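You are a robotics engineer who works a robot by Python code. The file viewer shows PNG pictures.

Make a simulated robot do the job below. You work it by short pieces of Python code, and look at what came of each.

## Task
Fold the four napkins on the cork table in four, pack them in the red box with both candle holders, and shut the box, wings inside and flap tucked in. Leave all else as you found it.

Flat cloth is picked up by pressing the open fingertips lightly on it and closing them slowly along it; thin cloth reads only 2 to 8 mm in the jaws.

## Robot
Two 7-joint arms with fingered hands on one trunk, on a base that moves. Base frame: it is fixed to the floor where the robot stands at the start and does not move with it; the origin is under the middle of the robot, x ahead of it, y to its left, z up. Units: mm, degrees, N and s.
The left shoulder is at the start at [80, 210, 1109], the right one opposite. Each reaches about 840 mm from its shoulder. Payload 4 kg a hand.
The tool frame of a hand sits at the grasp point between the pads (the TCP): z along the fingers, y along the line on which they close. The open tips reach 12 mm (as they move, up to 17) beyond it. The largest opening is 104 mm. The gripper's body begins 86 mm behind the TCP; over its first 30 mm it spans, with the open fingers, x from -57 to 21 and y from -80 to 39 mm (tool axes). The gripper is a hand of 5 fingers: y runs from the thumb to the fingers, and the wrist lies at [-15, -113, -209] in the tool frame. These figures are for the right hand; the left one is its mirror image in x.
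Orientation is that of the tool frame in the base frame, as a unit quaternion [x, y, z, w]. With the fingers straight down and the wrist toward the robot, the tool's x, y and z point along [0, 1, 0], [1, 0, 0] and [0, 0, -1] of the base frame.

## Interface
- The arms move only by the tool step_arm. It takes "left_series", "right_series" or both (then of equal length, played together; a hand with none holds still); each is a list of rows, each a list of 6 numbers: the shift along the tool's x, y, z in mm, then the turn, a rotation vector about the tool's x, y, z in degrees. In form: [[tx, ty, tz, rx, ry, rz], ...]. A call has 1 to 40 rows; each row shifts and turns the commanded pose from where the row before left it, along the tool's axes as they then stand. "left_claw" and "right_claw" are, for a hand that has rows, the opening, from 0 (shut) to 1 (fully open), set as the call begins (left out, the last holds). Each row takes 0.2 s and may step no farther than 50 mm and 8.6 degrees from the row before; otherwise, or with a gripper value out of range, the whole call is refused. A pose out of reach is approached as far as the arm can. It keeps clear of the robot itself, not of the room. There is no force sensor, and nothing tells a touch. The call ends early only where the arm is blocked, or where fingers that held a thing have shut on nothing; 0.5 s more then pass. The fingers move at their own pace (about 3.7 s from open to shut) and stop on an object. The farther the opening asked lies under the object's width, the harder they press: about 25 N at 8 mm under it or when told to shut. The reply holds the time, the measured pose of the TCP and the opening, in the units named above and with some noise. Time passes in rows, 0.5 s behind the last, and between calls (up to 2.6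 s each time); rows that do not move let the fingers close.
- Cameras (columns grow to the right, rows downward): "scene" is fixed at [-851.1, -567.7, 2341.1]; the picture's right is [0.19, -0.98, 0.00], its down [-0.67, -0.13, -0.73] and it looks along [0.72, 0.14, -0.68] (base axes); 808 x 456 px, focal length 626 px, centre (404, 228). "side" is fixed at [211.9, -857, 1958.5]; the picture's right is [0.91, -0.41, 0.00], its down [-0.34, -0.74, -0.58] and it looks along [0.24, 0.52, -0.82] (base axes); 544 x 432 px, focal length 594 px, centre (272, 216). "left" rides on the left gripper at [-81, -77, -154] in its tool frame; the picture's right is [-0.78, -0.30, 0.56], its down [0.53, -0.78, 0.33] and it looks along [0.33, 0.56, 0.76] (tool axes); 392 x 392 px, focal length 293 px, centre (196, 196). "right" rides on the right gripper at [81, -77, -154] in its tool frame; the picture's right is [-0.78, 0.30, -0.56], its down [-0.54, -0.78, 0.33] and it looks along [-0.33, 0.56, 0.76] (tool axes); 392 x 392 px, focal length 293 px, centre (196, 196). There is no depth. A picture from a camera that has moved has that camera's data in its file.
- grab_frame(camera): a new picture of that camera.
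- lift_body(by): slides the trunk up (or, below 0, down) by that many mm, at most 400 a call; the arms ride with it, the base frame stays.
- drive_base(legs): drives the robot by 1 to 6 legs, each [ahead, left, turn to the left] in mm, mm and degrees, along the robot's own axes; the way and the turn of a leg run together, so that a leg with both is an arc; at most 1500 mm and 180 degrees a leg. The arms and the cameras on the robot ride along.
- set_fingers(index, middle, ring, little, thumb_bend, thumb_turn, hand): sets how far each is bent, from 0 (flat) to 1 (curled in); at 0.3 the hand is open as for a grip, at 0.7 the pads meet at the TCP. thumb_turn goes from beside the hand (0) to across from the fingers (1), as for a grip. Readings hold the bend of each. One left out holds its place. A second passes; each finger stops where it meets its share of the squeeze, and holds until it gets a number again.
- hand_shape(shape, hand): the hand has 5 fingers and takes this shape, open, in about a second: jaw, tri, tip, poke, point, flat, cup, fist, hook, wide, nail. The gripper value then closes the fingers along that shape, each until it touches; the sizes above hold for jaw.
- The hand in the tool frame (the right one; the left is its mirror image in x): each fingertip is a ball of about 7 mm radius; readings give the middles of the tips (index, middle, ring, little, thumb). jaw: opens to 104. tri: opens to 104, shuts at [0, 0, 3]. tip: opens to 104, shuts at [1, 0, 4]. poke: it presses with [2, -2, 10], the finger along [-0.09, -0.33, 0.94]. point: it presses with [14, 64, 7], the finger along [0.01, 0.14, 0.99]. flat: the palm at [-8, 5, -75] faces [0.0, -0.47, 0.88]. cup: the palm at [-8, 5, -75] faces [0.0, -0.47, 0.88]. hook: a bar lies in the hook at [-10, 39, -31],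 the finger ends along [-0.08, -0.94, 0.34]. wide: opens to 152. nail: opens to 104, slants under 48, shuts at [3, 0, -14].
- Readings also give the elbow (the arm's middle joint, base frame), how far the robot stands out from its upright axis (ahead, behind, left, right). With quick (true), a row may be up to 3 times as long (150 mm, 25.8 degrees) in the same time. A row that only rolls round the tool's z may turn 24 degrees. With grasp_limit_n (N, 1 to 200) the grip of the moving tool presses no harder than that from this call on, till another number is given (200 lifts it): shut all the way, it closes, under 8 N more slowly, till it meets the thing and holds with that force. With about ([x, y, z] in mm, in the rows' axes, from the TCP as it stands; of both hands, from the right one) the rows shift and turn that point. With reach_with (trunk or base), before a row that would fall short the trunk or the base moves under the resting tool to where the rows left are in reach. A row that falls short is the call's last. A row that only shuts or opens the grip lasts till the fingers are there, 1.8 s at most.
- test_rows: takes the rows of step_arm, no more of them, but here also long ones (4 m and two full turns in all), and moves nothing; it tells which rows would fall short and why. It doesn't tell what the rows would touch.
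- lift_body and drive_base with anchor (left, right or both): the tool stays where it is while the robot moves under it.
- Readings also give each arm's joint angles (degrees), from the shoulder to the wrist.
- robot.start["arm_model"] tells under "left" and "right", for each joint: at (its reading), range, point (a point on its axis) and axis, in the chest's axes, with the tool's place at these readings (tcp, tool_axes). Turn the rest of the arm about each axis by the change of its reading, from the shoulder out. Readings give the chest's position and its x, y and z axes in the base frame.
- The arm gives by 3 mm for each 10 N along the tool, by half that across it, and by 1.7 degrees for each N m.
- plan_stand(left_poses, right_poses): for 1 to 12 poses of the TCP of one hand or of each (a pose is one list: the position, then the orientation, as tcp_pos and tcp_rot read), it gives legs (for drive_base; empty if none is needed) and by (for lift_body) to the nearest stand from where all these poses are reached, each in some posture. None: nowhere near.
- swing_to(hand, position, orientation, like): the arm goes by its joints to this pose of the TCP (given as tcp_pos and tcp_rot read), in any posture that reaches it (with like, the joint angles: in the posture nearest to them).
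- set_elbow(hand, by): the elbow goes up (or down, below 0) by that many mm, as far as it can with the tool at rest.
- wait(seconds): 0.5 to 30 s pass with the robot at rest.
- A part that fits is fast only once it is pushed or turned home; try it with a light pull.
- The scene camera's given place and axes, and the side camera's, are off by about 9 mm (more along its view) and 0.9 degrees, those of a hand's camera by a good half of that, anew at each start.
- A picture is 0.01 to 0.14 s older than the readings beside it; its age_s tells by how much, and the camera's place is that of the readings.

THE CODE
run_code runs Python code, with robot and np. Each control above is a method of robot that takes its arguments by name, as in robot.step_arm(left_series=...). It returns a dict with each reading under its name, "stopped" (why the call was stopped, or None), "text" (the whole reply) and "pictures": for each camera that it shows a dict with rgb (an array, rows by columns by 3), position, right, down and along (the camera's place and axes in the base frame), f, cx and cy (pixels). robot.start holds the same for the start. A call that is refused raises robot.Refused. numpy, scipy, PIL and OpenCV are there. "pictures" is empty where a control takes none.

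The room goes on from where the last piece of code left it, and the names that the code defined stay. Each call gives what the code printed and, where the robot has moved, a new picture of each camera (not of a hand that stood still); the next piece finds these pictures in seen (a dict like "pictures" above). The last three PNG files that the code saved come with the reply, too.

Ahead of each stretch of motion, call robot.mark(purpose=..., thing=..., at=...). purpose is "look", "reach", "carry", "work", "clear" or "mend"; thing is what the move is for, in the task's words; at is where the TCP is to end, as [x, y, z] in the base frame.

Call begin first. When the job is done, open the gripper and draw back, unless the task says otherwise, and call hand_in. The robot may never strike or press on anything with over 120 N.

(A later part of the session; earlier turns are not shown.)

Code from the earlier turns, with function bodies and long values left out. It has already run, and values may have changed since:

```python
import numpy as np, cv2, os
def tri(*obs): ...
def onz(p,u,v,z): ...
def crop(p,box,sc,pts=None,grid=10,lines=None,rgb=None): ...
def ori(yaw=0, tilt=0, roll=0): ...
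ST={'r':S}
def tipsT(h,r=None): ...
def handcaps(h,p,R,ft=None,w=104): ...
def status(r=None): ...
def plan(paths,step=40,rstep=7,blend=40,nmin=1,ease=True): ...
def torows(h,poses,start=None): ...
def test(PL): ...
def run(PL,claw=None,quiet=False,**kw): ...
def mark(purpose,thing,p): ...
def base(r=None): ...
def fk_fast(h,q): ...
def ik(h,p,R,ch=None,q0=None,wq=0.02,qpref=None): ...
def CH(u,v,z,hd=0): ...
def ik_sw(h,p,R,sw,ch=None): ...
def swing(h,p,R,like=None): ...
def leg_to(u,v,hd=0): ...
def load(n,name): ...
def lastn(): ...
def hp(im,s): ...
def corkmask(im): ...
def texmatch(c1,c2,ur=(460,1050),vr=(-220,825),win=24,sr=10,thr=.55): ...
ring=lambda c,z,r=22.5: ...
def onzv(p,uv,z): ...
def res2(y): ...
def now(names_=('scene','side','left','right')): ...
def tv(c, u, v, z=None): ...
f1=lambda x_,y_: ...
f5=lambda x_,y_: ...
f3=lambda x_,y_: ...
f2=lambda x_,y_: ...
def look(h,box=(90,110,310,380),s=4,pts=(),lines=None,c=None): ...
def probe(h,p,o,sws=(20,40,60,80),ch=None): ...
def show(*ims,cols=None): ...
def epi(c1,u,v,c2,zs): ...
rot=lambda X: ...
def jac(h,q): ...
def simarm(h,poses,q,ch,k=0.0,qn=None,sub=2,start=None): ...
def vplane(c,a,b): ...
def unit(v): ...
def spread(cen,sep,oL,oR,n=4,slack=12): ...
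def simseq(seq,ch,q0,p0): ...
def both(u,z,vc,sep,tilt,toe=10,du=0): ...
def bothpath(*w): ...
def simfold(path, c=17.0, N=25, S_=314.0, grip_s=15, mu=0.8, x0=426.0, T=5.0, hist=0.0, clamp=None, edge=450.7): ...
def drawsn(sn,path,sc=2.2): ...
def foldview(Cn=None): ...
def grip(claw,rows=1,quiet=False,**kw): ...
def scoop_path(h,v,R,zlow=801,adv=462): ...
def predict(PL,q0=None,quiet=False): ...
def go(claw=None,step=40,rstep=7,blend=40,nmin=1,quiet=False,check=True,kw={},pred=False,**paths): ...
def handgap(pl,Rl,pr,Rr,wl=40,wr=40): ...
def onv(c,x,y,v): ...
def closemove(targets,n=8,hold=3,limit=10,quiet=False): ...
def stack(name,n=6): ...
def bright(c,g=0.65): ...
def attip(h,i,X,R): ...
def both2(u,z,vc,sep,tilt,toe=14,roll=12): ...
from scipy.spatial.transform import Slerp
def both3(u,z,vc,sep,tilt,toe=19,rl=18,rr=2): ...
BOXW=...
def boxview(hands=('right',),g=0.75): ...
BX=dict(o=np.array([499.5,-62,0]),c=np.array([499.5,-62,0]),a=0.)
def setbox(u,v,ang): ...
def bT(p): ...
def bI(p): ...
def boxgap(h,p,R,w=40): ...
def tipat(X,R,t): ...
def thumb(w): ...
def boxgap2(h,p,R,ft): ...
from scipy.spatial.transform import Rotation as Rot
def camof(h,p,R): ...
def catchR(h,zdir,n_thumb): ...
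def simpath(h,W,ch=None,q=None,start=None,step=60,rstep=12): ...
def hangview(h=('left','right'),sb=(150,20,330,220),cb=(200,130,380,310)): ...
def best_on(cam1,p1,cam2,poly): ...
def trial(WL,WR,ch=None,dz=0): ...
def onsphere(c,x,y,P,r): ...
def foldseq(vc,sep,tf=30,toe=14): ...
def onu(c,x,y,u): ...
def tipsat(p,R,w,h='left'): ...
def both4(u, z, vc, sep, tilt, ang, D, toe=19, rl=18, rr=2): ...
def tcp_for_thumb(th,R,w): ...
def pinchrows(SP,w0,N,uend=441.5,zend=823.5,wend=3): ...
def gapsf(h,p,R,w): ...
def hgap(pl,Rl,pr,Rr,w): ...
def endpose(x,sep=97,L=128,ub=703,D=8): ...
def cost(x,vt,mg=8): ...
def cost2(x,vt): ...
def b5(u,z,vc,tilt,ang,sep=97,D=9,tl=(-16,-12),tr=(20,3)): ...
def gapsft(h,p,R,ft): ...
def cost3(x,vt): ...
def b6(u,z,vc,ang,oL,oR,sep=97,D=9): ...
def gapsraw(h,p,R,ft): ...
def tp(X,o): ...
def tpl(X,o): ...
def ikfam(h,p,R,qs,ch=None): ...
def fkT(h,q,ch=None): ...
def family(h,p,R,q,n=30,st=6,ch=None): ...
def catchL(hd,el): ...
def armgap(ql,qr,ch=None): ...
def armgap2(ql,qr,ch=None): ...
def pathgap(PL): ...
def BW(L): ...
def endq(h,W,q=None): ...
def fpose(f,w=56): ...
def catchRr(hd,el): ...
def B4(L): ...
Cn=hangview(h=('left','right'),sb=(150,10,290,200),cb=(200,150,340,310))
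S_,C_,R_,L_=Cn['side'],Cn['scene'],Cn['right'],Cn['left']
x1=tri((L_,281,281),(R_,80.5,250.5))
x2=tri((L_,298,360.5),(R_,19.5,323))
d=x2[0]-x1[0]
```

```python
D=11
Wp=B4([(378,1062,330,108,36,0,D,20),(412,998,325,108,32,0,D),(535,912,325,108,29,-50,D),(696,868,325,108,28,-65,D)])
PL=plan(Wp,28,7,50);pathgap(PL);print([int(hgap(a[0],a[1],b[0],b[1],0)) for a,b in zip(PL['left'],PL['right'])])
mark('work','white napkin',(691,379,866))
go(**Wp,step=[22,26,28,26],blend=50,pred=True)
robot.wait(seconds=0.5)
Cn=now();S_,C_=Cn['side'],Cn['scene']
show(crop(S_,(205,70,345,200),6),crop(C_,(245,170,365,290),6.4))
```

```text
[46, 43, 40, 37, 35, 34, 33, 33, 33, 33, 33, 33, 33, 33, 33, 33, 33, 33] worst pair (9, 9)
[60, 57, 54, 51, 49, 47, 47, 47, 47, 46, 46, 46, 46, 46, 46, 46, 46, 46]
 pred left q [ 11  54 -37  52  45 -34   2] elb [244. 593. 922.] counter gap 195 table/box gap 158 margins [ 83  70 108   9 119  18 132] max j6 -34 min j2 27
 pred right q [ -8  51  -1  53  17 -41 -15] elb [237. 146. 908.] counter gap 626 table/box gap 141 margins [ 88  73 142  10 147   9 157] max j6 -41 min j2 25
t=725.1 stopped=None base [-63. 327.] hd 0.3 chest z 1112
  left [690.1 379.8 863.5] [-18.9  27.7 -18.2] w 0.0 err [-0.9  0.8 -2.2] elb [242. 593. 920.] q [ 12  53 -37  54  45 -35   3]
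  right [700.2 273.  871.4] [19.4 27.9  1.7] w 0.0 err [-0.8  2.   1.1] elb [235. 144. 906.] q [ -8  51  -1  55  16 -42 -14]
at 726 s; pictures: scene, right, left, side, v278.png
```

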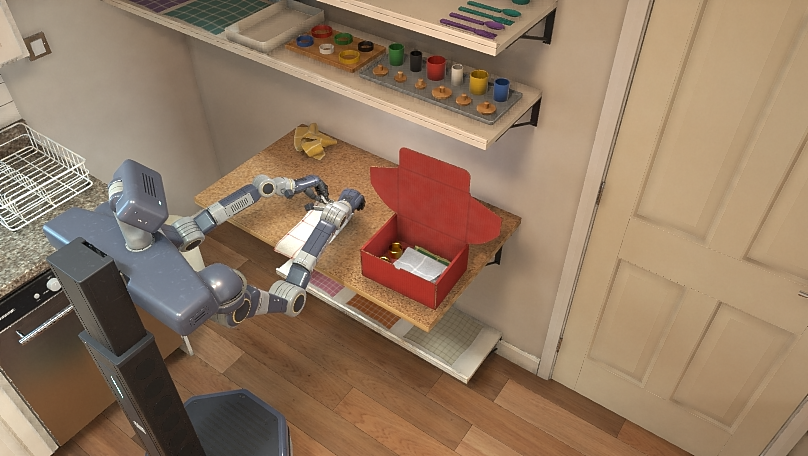

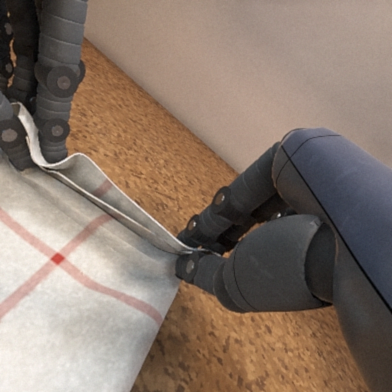

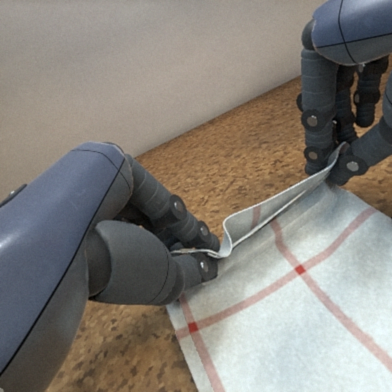

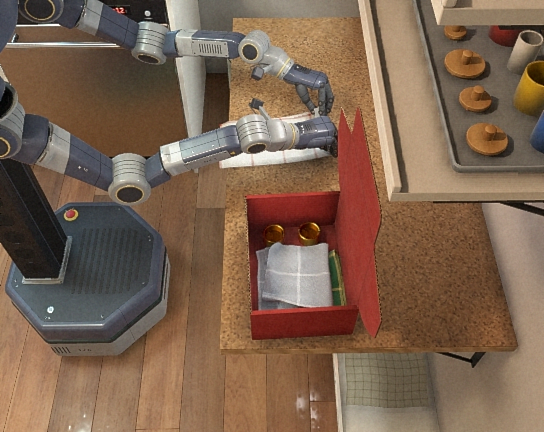

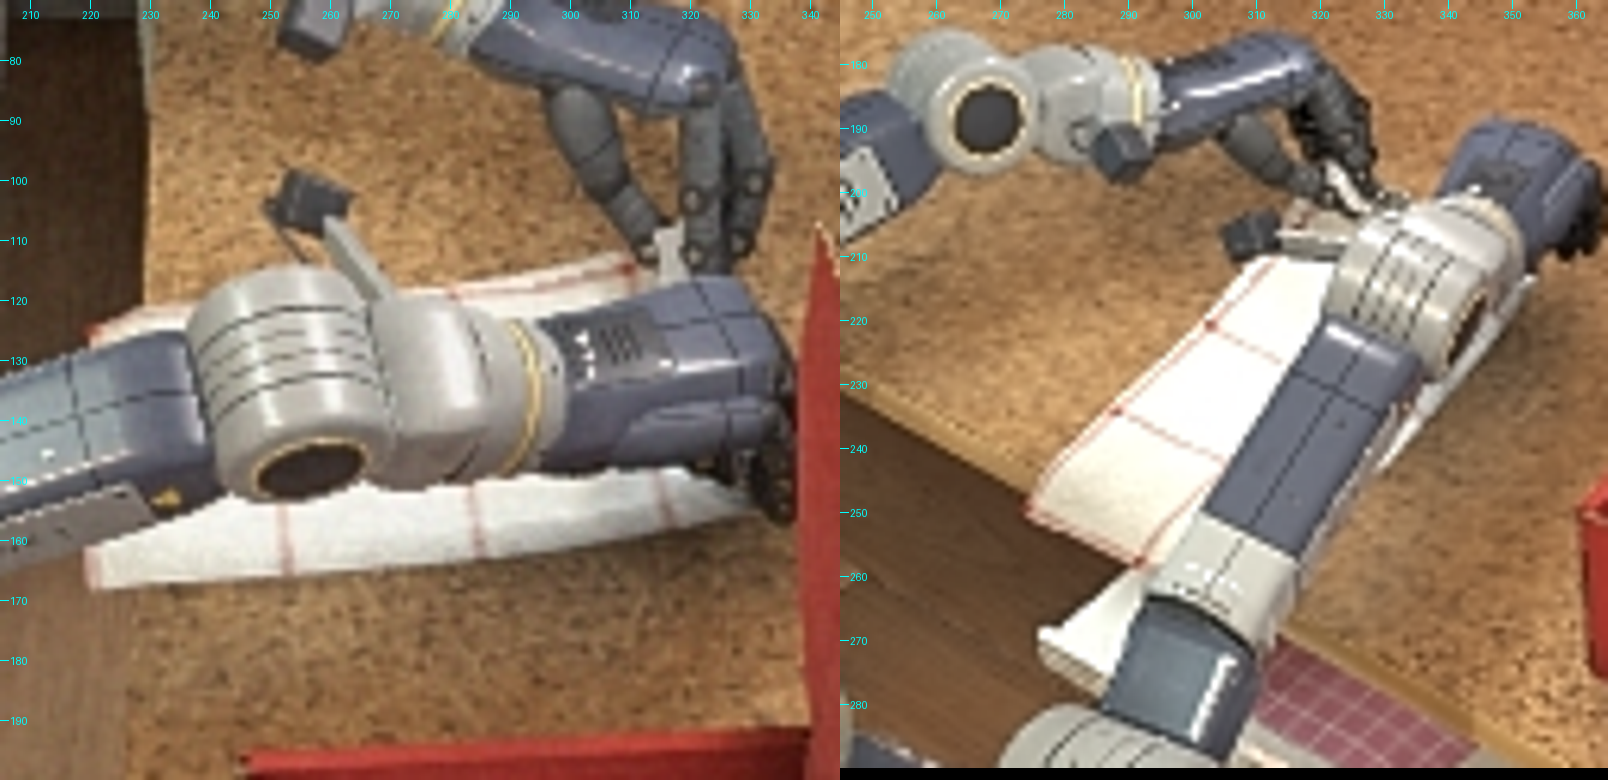

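```python
L_,R_=Cn['left'],Cn['right']
print('N_L',tri((S_,220.5,125),(C_,275,250)))
print('lip mid',onz(C_,292,257.5,820),'F_L',onz(S_,220,168,820))
for px in [(252.7,165.5),(285,162.5),(317,158)]: print('fold side',onz(S_,*px,824))
for px in [(288.3,234.2),(303,220.7)]: print('left dots',onz(C_,*px,824))
print('left edge',onz(S_,240,119.5,822),onz(S_,280,117.5,822),onz(C_,286.5,232,822),onz(C_,301,218.5,822))
print('dot1',tri((L_,192,327),(S_,309.5,115)),'x1',tri((L_,300,269),(R_,58,258)))
```

```text
N_L (array([428.6, 391.8, 813.3]), [1.8, 1.8])
lip mid [430.2 311.8 820. ] F_L [433.5 243.1 820. ]
fold side [514.3 246.9 824. ]
fold side [594.2 255.5 824. ]
fold side [674.3 269.2 824. ]
left dots [504.4 397.4 824. ]
left dots [586.5 402.5 824. ]
left edge [480.  405.1 822. ] [585.  411.1 822. ] [510.5 412.  822. ] [592.6 418.1 822. ]
dot1 (array([661.7, 402.7, 839.7]), [0.7, 0.7]) x1 (array([663.3, 327.9, 836.4]), [0.2, 0.2])
at 726 s; pictures: none, as the robot has not moved
```

```python
Wp=B4([(645,902,323,108,31,-15,11),(575,899,320,108,35,25,9),(512,872,317,108,38,60,5),(461,845,315,108,40,80,2)])
PL=plan(Wp,28,7,40);pathgap(PL)
mark('work','white napkin',(462,369,845))
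go(**Wp,step=[26,26,22,16],blend=40,pred=True)
robot.wait(seconds=0.5)
Cn=foldview();S_,C_,L_,R_=Cn['side'],Cn['scene'],Cn['left'],Cn['right']
```

```text
[33, 33, 33, 34, 34, 35, 35, 35, 36, 36, 36, 36] worst pair (9, 9)
 pred left q [ 29  -1 -41 109  20 -32  -2] elb [ -7. 536. 812.] counter gap 205 table/box gap 160 margins [ 78  65 105  38 121  73 156] max j6 -32 min j2 -1
 pred right q [-11  -2  -2 112  11 -33  -9] elb [-12. 109. 814.] counter gap 664 table/box gap 147 margins [ 96  64 145  35 148  65 158] max j6 -33 min j2 -2
t=728.8 stopped=None base [-63. 327.] hd 0.3 chest z 1112
  left [460.8 370.3 843.4] [-18.8  39.6 -18.2] w 0.0 err [-1.2  1.3 -1.4] elb [-11. 534. 813.] q [ 27  -2 -38 109  21 -33  -3]
  right [460.6 261.6 844.9] [19.6 39.9  1.9] w 0.0 err [ 0.6  0.6 -0.3] elb [-12. 107. 813.] q [-11  -2  -3 112  12 -33 -10]
at 729 s; pictures: scene, right, left, side, v279.png
```

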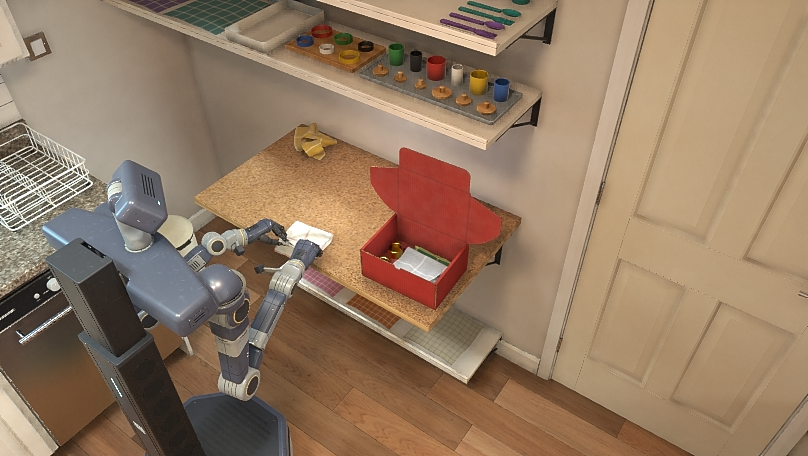

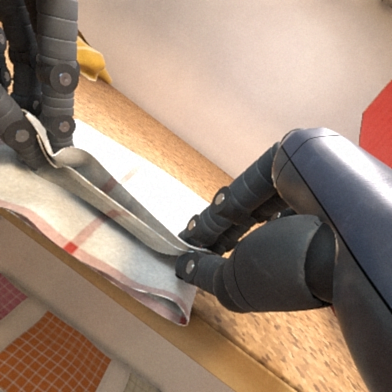

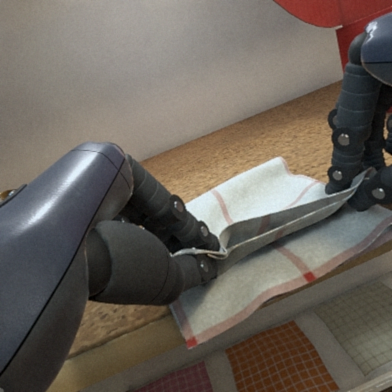

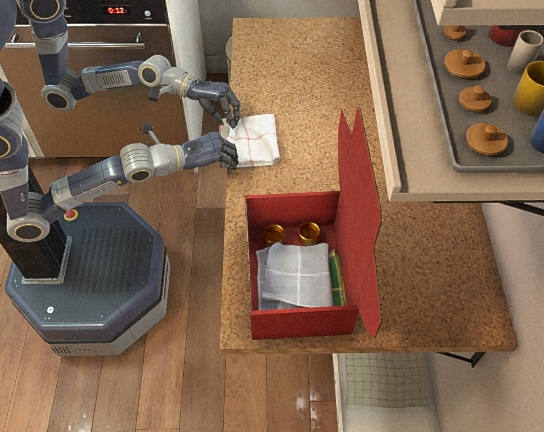

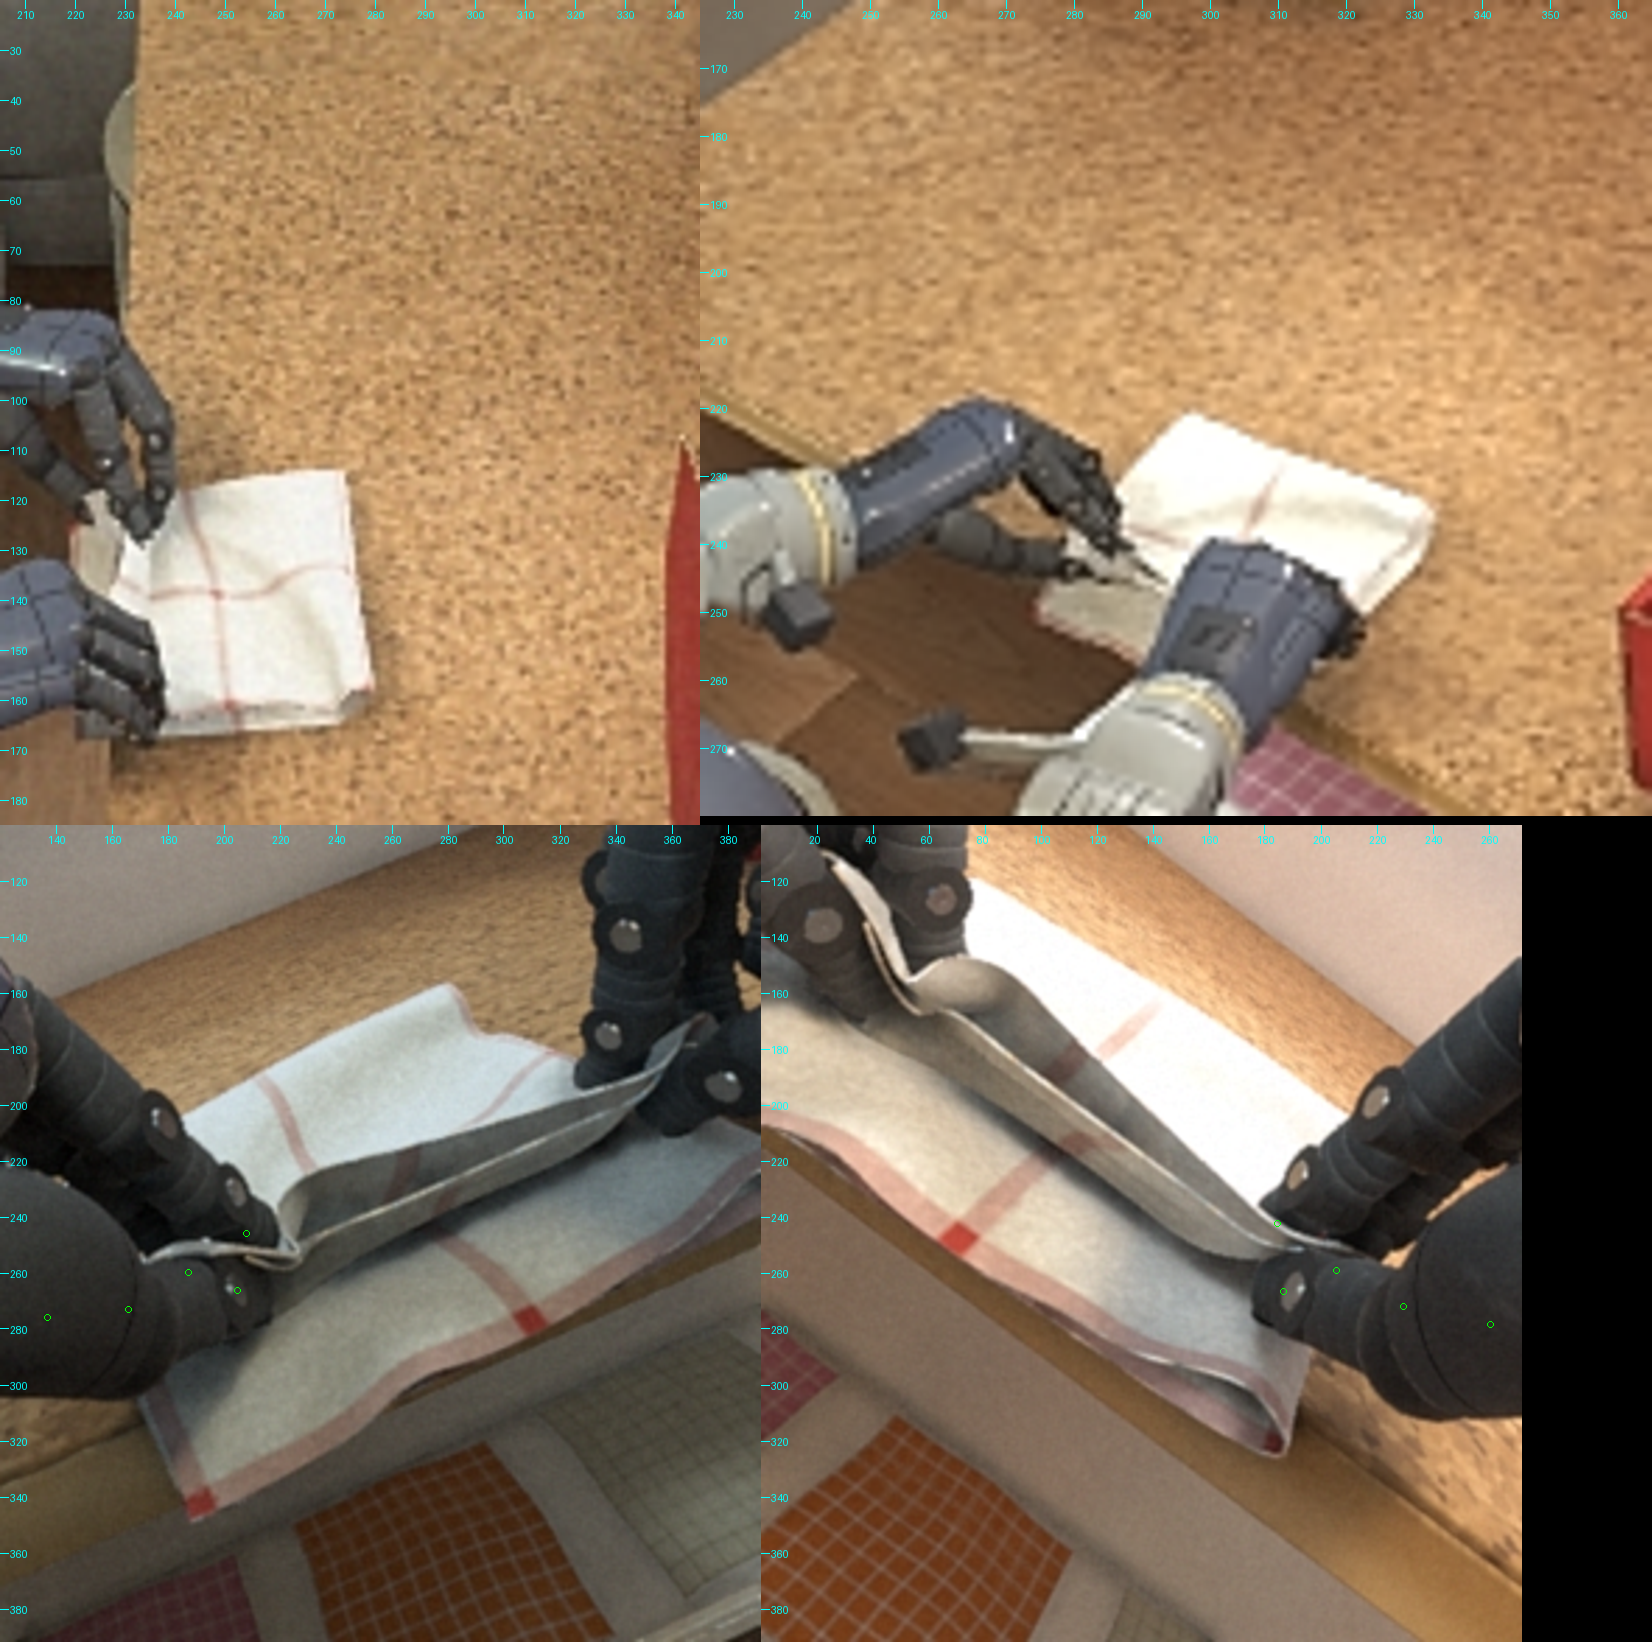

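```python
Wp=B4([(459,850,315,108,42,80,2),(428,853,315,108,45,80,2)])
mark('clear','white napkin',(428,369,853))
go(**Wp,claw={'left':0.57,'right':0.57},step=[1.6,9],blend=2,pred=True)
robot.wait(seconds=0.5)
Cn=foldview();S_,C_,L_,R_=Cn['side'],Cn['scene'],Cn['left'],Cn['right']
print(ST['r']['left_fingertips'],ST['r']['right_fingertips'])
```

```text
pred left q [ 25 -12 -35 114  26 -25 -15] elb [-60. 512. 822.] counter gap 271 table/box gap 386 margins [ 80  54 108  33 138  83 157] max j6 -25 min j2 -12
 pred right q [-11 -11  -4 116  11 -24  -9] elb [-58.  99. 822.] counter gap 699 table/box gap 391 margins [ 96  55 143  31 152  82 163] max j6 -24 min j2 -11
t=732.1 stopped=None base [-63. 327.] hd 0.3 chest z 1111
  left [428.3 369.9 851.3] [-19.   44.8 -17.7] w 59.4 err [-0.7  0.9 -1.5] elb [-62. 505. 823.] q [ 28 -13 -36 114  29 -26 -18]
  right [427.3 260.  852.6] [19.  44.9  2. ] w 58.2 err [ 0.3 -1.  -0.6] elb [-58.  97. 821.] q [-11 -11  -4 117  10 -24  -8]
[[-5.8, 36.3, 3.4], [11.0, 36.3, 4.3], [27.0, 37.0, 1.2], [43.0, 40.0, -12.1], [-0.2, -37.9, 3.5]] [[6.4, 36.4, 3.9], [-11.0, 37.3, 3.9], [-27.4, 36.7, 0.3], [-42.3, 40.4, -13.0], [0.1, -38.1, 3.5]]
at 733 s; pictures: scene, right, left, side, v280.png
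```

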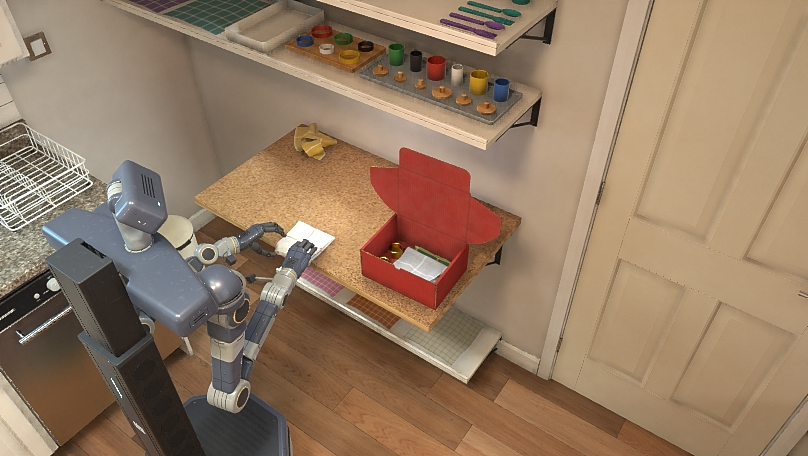

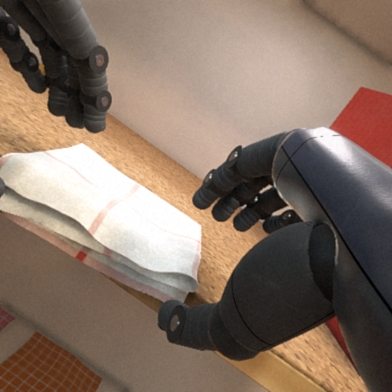

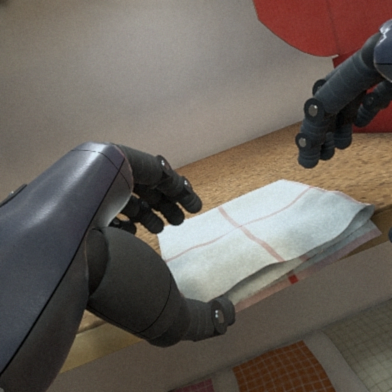

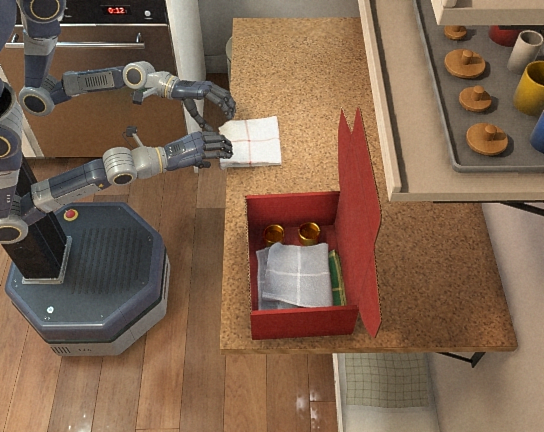

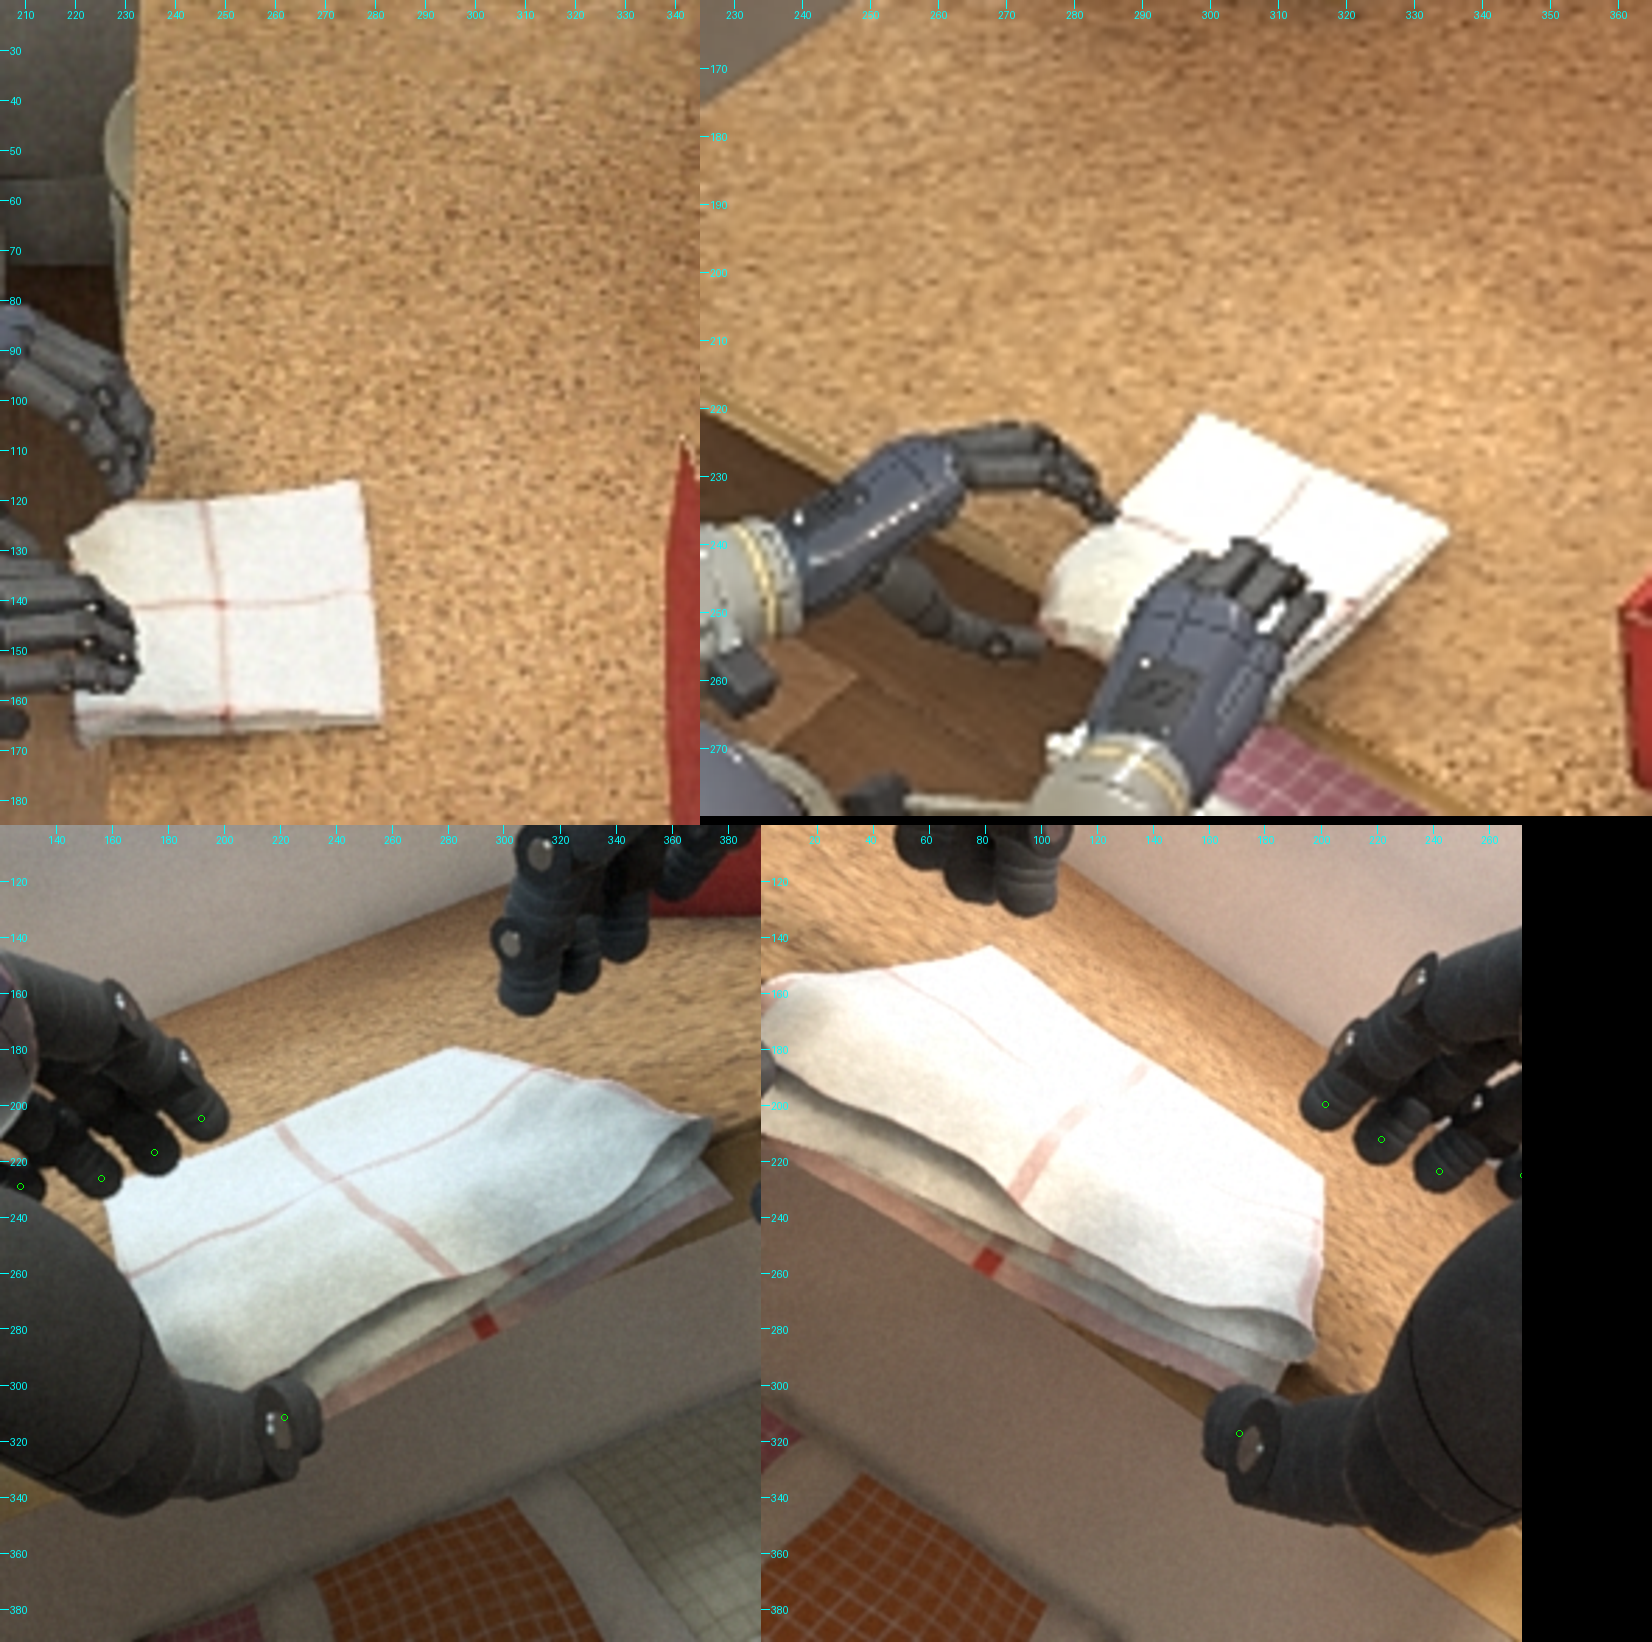

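```python
print(BOXW,BX)
print(tri((S_,276.5,116.3),(C_,298.5,220.7)),tri((S_,281,163),(C_,335,238)),onz(S_,228,120.5,828),onz(S_,228,166.5,824))
print('lips',tri((L_,293,279),(R_,81,256)),tri((L_,381,233),(R_,186,304)),tri((L_,374,208),(R_,197,287)))
```

```text
{'front': ((499.5, -201, 819), (503, 77, 939)), 'left': ((499.5, 67, 819), (703, 77, 939)), 'right': ((499.5, -201, 819), (703, -191, 939)), 'back': ((700, -201, 819), (703, 77, 939)), 'lid': ((703, -290, 939), (725, 175, 1230)), 'floor': ((499, -201, 800), (703, 77, 822))} {'o': array([499.5, -62. ,   0. ]), 'c': array([509.5, -70.5,   0. ]), 'a': 2.7}
(array([575.9, 413.8, 825. ]), [0.9, 0.9]) (array([584.1, 252.4, 824.1]), [1.2, 1.2]) [449.2 396.1 828. ] [453.5 244.4 824. ]
lips (array([429.7, 315.8, 806.3]), [0.0, 0.0]) (array([431.6, 245.7, 816.3]), [3.3, 3.3]) (array([433.3, 245.8, 832.1]), [0.4, 0.4])
at 733 s; pictures: none, as the robot has not moved
```

```python
from scipy.optimize import minimize
import time
def capsarr(h,w):
    caps=handcaps(h,np.zeros(3),Rot.identity(),w=w);A=np.array([c[0] for c in caps]);B=np.array([c[1] for c in caps]);r=np.array([c[2] for c in caps])
    t=np.linspace(0,1,6)[None,:,None];return (A[:,None]+(B-A)[:,None]*t).reshape(-1,3),np.repeat(r,6)
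_CA={}
def hpts(h,p,R,w):
    if (h,w) not in _CA:_CA[h,w]=capsarr(h,w)
    X,r=_CA[h,w];return X@R.as_matrix().T+p,r
def wallgaps(X,r,keys=('front','left','right','back','lid')):
    Zm=Rot.from_euler('z',-BX['a'],degrees=True).as_matrix();Y=(X-BX['c'])@Zm.T+BX['o']
    return np.array([(np.linalg.norm(np.maximum(0,np.maximum(np.array(BOXW[k][0])-Y,Y-np.array(BOXW[k][1]))),axis=-1)-r).min() for k in keys])
def pairgap(A,B): return (np.linalg.norm(A[0][:,None]-B[0][None],axis=-1)-A[1][:,None]-B[1][None]).min()
def laypose(c,o,sep):
    Z=Rot.from_euler('z',BX['a'],degrees=True);s=Z.apply([0,sep/2,0]);Rl=ori(*o[:3]);Rr=ori(*o[3:])
    return (np.array(c)+s-Rl.apply([0,0,3.5]),Rl),(np.array(c)-s-Rr.apply([0,0,3.5]),Rr)
def laygaps(c,o,sep,ws=(0,)):
    (pl,Rl),(pr,Rr)=laypose(c,o,sep);g=[];hg=[]
    for w in ws:
        A=hpts('left',pl,Rl,w);B=hpts('right',pr,Rr,w);g.append(np.r_[wallgaps(*A),wallgaps(*B)]);hg.append(pairgap(A,B))
    return np.min(g,0),min(hg)
def optpose(c,sep,o0,tpref,ws=(0,),mg=8,hm=14,wprev=0.0):
    def f(o):
        g,hg=laygaps(c,o,sep,ws)
        return (np.maximum(0,mg-g)**2).sum()+max(0,hm-hg)**2+0.004*(o[0]**2+o[2]**2+o[3]**2+o[5]**2)+0.02*((o[1]-tpref)**2+(o[4]-tpref)**2)+wprev*((o-o0)**2).sum()
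    r=minimize(f,o0,method='Powell',options=dict(xtol=.2,ftol=1e-3));return r.x
t0=time.time()
for c in [(574,-85,856),(566,-85,856),(582,-85,858),(574,-85,866)]:
    o=optpose(c,100,np.array([-20,-5,-10,18,-8,5.]),15,ws=(0,30));g,hg=laygaps(c,o,100,(0,30));print(c,o.round(0),g.round(0),round(hg))
for c in [(692,-80,965),(688,-80,965)]:
    o=optpose(c,100,np.array([-10,52,-5,18,40,8.]),35);g,hg=laygaps(c,o,100);print(c,o.round(0),g.round(0),round(hg))
print(time.time()-t0)
```

```text
(574, -85, 856) [-31.  10.  -8.  20.   1.  -1.] [  8.  19. 133.  79.  86.   8. 145.   8.  84.  90.] 15
(566, -85, 856) [-32.   8. -15.  27.  -3.   2.] [  8.   8. 136.  82.  88.   8. 159.   8.  84.  89.] 43
(582, -85, 858) [-30.  15.  -9.  17.   5.  -4.] [  8.   9. 136.  75.  84.   8. 136.   8.  81.  89.] 14
(574, -85, 866) [-28.  12. -14.  13.  -0.  -2.] [  8.  11. 138.  79.  87.   8. 135.   8.  87.  91.] 14
(692, -80, 965) [-2. 46.  3.  3. 39. 14.] [ 52.  64. 100.  23.   7.  67. 164.  29.  21.   7.] 14
(688, -80, 965) [-8. 38. 10.  2. 35. 15.] [ 71.  70. 114.  25.   9.  77. 173.  29.  22.   8.] 14
3.5237441062927246
at 733 s; pictures: none, as the robot has not moved
```

```python
SP={'left':dict(v=367,R=ori(-19,46,-14),w=68,z=784),'right':dict(v=267,R=ori(19,45,2),w=68,z=784)}
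Wp={h:[(tcp_for_thumb((404,s['v']+(3 if h=='left' else -3),788),s['R'],64),s['R']),(tcp_for_thumb((442,s['v'],s['z']),s['R'],s['w']),s['R'])] for h,s in SP.items()}
for h in Wp: print(tipsat(*Wp[h][-1],68,h).round(0))
PL=plan(Wp,14,7,15);pathgap(PL)
mark('reach','white napkin',tcp_for_thumb((441.5,367,823.5),SP['left']['R'],3))
go(**Wp,claw={'left':0.655,'right':0.655},step=[12,14],blend=15,pred=True)
Cn={k:stack(k,3) for k in ('left','right')}
print(tipsT('left').round(0),tipsT('right').round(0))
show(look('left',(100,110,392,360),3.2,c=bright(Cn['left'],.8)),look('right',(0,110,292,360),3.2,c=bright(Cn['right'],1.1)))
```

```text
[[500. 356. 843.]
 [505. 372. 839.]
 [442. 367. 784.]]
[[497. 290. 842.]
 [502. 274. 842.]
 [442. 267. 784.]]
[32, 27, 20, 16, 14, 12, 11] worst pair (9, 9)
 pred left q [ 27  -5 -39 102  28 -17 -18] elb [-26. 528. 814.] counter gap 280 table/box gap 404 margins [ 79  52 108  34 129  90 144] max j6 -17 min j2 -14
 pred right q [-12  -4  -4 104  12 -18 -10] elb [-24. 105. 814.] counter gap 703 table/box gap 402 margins [ 95  54 142  31 152  92 162] max j6 -17 min j2 -12
t=734.6 stopped=None base [-63. 327.] hd 0.3 chest z 1111
  left [468.8 367.  813.7] [-18.9  45.9 -14. ] w 68.9 err [-1.   1.2 -2. ] elb [-30. 524. 815.] q [ 25  -6 -37 102  31 -17 -20]
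  right [468.4 273.8 815.4] [19.  44.9  2. ] w 66.1 err [ 0.3 -1.  -0.8] elb [-24. 103. 814.] q [-12  -4  -4 104  11 -18  -9]
[[498. 358. 841.]
 [504. 372. 837.]
 [507. 389. 835.]
 [504. 408. 841.]
 [441. 368. 782.]] [[497. 289. 841.]
 [502. 274. 841.]
 [506. 258. 844.]
 [502. 240. 854.]
 [442. 266. 784.]]
at 735 s; pictures: scene, right, left, side, v281.png
```

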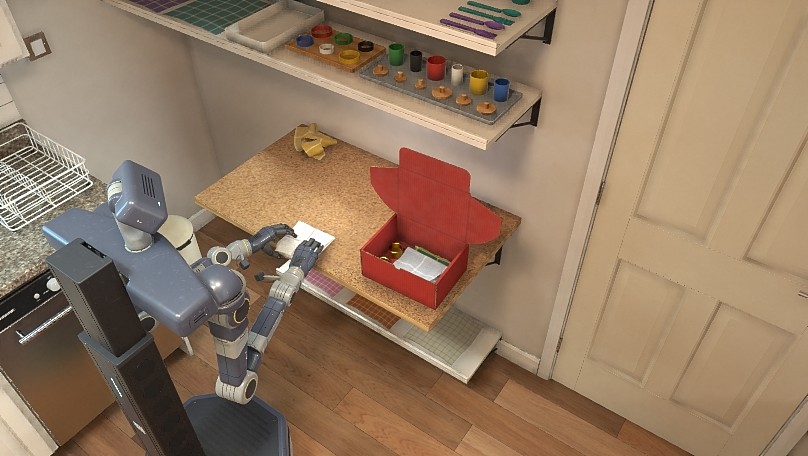

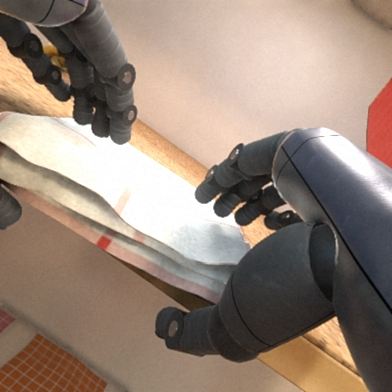

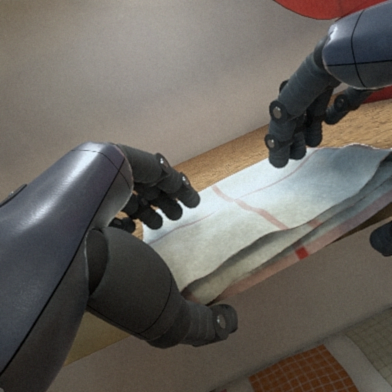

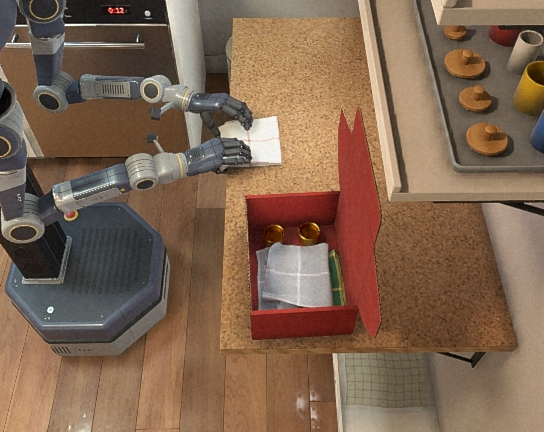

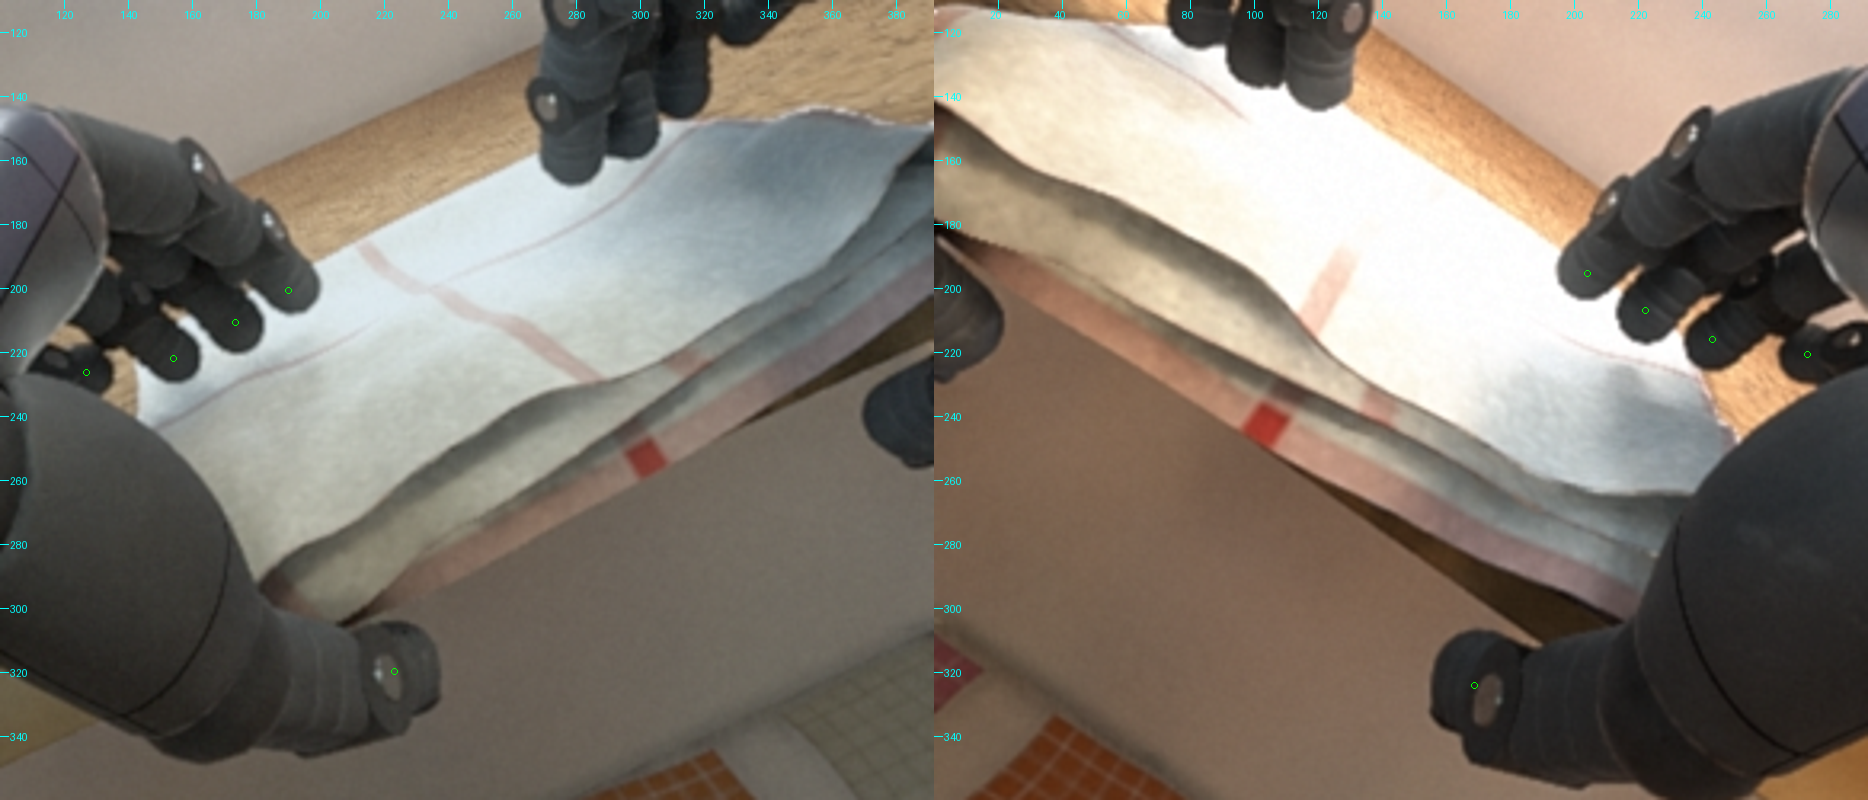

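```python
w0={'left':68.9,'right':66.1};PL={}
Rend={'left':ori(-22,46,-7),'right':ori(20,45,2)}
for h,s in SP.items():
    sl=Slerp([0,1],Rot.concatenate([s['R'],Rend[h]]));n=(w0[h]-4)/5.6;ps=[];z0=784
    for k in range(1,16):
        t=min(1,k/n);w=w0[h]+(4-w0[h])*min(1,max(0,k-.5)/n);Rk=sl(min(1,k/5))
        z=z0+(825-z0)*t+3*np.sin(np.pi*t)+(1.5 if h=='left' else .7);u=np.interp(z,[784,797,815,825],[442.5,442.5,442,441.5])
        ps.append((tcp_for_thumb((u,s['v'],z),Rk,w),Rk))
    PL[h]=ps
print([int(hgap(a[0],a[1],b[0],b[1],30)) for a,b in zip(PL['left'],PL['right'])])
r=run(PL,{'left':0,'right':0},grasp_limit_n=10);print(r['left_fingertips'],r['right_fingertips'])
Cn={k:stack(k,3) for k in ('left','right')}
show(look('left',(100,110,392,360),3.2,c=bright(Cn['left'],.8)),look('right',(0,110,292,360),3.2,c=bright(Cn['right'],1.1)))
```

```text
[25, 25, 26, 27, 28, 29, 30, 31, 32, 34, 35, 36, 36, 36, 36]
t=738.0 stopped=None base [-63. 327.] hd 0.3 chest z 1111
  left [445.8 368.  835.2] [-21.9  45.8  -6.8] w 0.0 err [-0.3  1.6 -0.9] elb [-46. 519. 818.] q [ 23  -9 -34 109  31 -23 -29]
  right [445.7 267.3 835.1] [20.  44.8  2. ] w 0.0 err [-0.3 -0.9 -0.1] elb [-42. 100. 817.] q [-12  -8  -3 111  15 -22 -13]
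[[-6.5, 2.7, 3.7], [10.4, 3.2, 5.4], [27.0, 0.4, 0.0], [43.2, 40.9, -11.7], [-0.4, -11.9, 3.5]] [[6.9, 1.1, 4.4], [-11.3, 1.7, 5.8], [-27.1, 0.0, 0.7], [-41.9, 1.7, -11.9], [0.8, -15.2, 4.2]]
at 738 s; pictures: scene, right, left, side, v282.png
```

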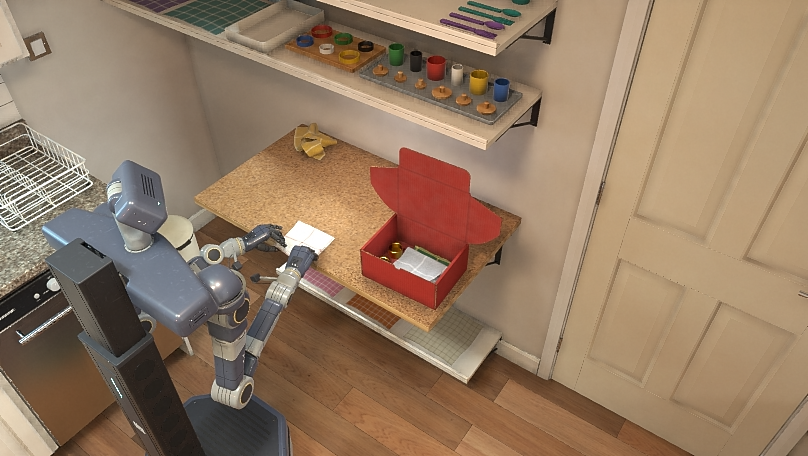

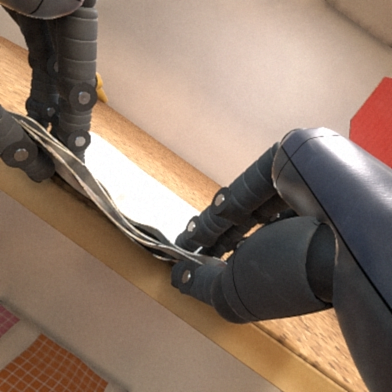

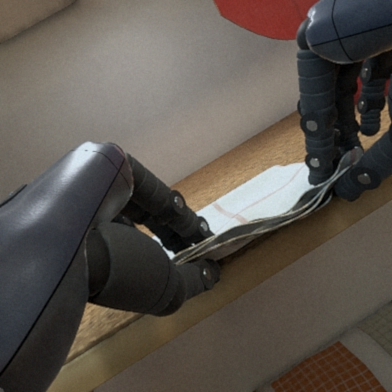

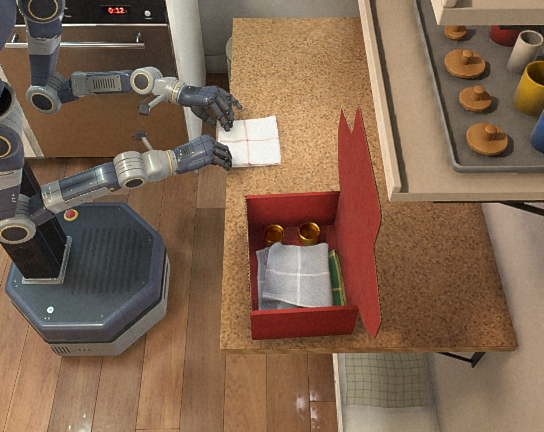

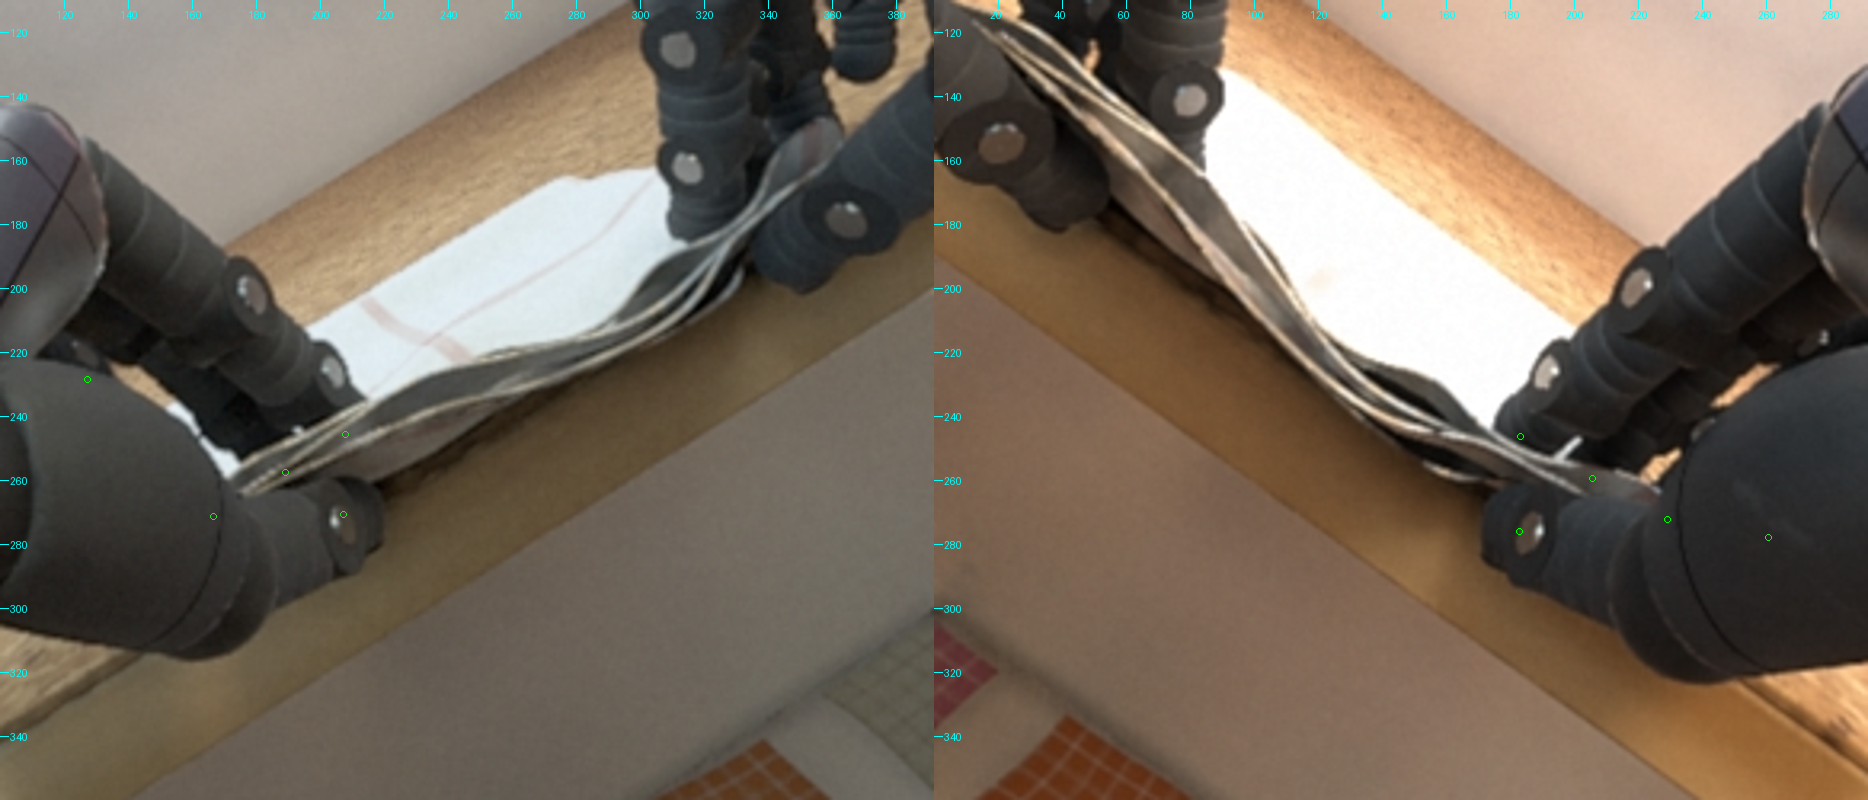

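```python
status()
```

```text
t=738.0 stopped=None base [-63. 327.] hd 0.3 chest z 1111
  left [445.8 368.  835.2] [-21.9  45.8  -6.8] w 0.0 err [-0.3  1.6 -0.9] elb [-46. 519. 818.] q [ 23  -9 -34 109  31 -23 -29]
  right [445.7 267.3 835.1] [20.  44.8  2. ] w 0.0 err [-0.3 -0.9 -0.1] elb [-42. 100. 817.] q [-12  -8  -3 111  15 -22 -13]
at 738 s; pictures: none, as the robot has not moved
```

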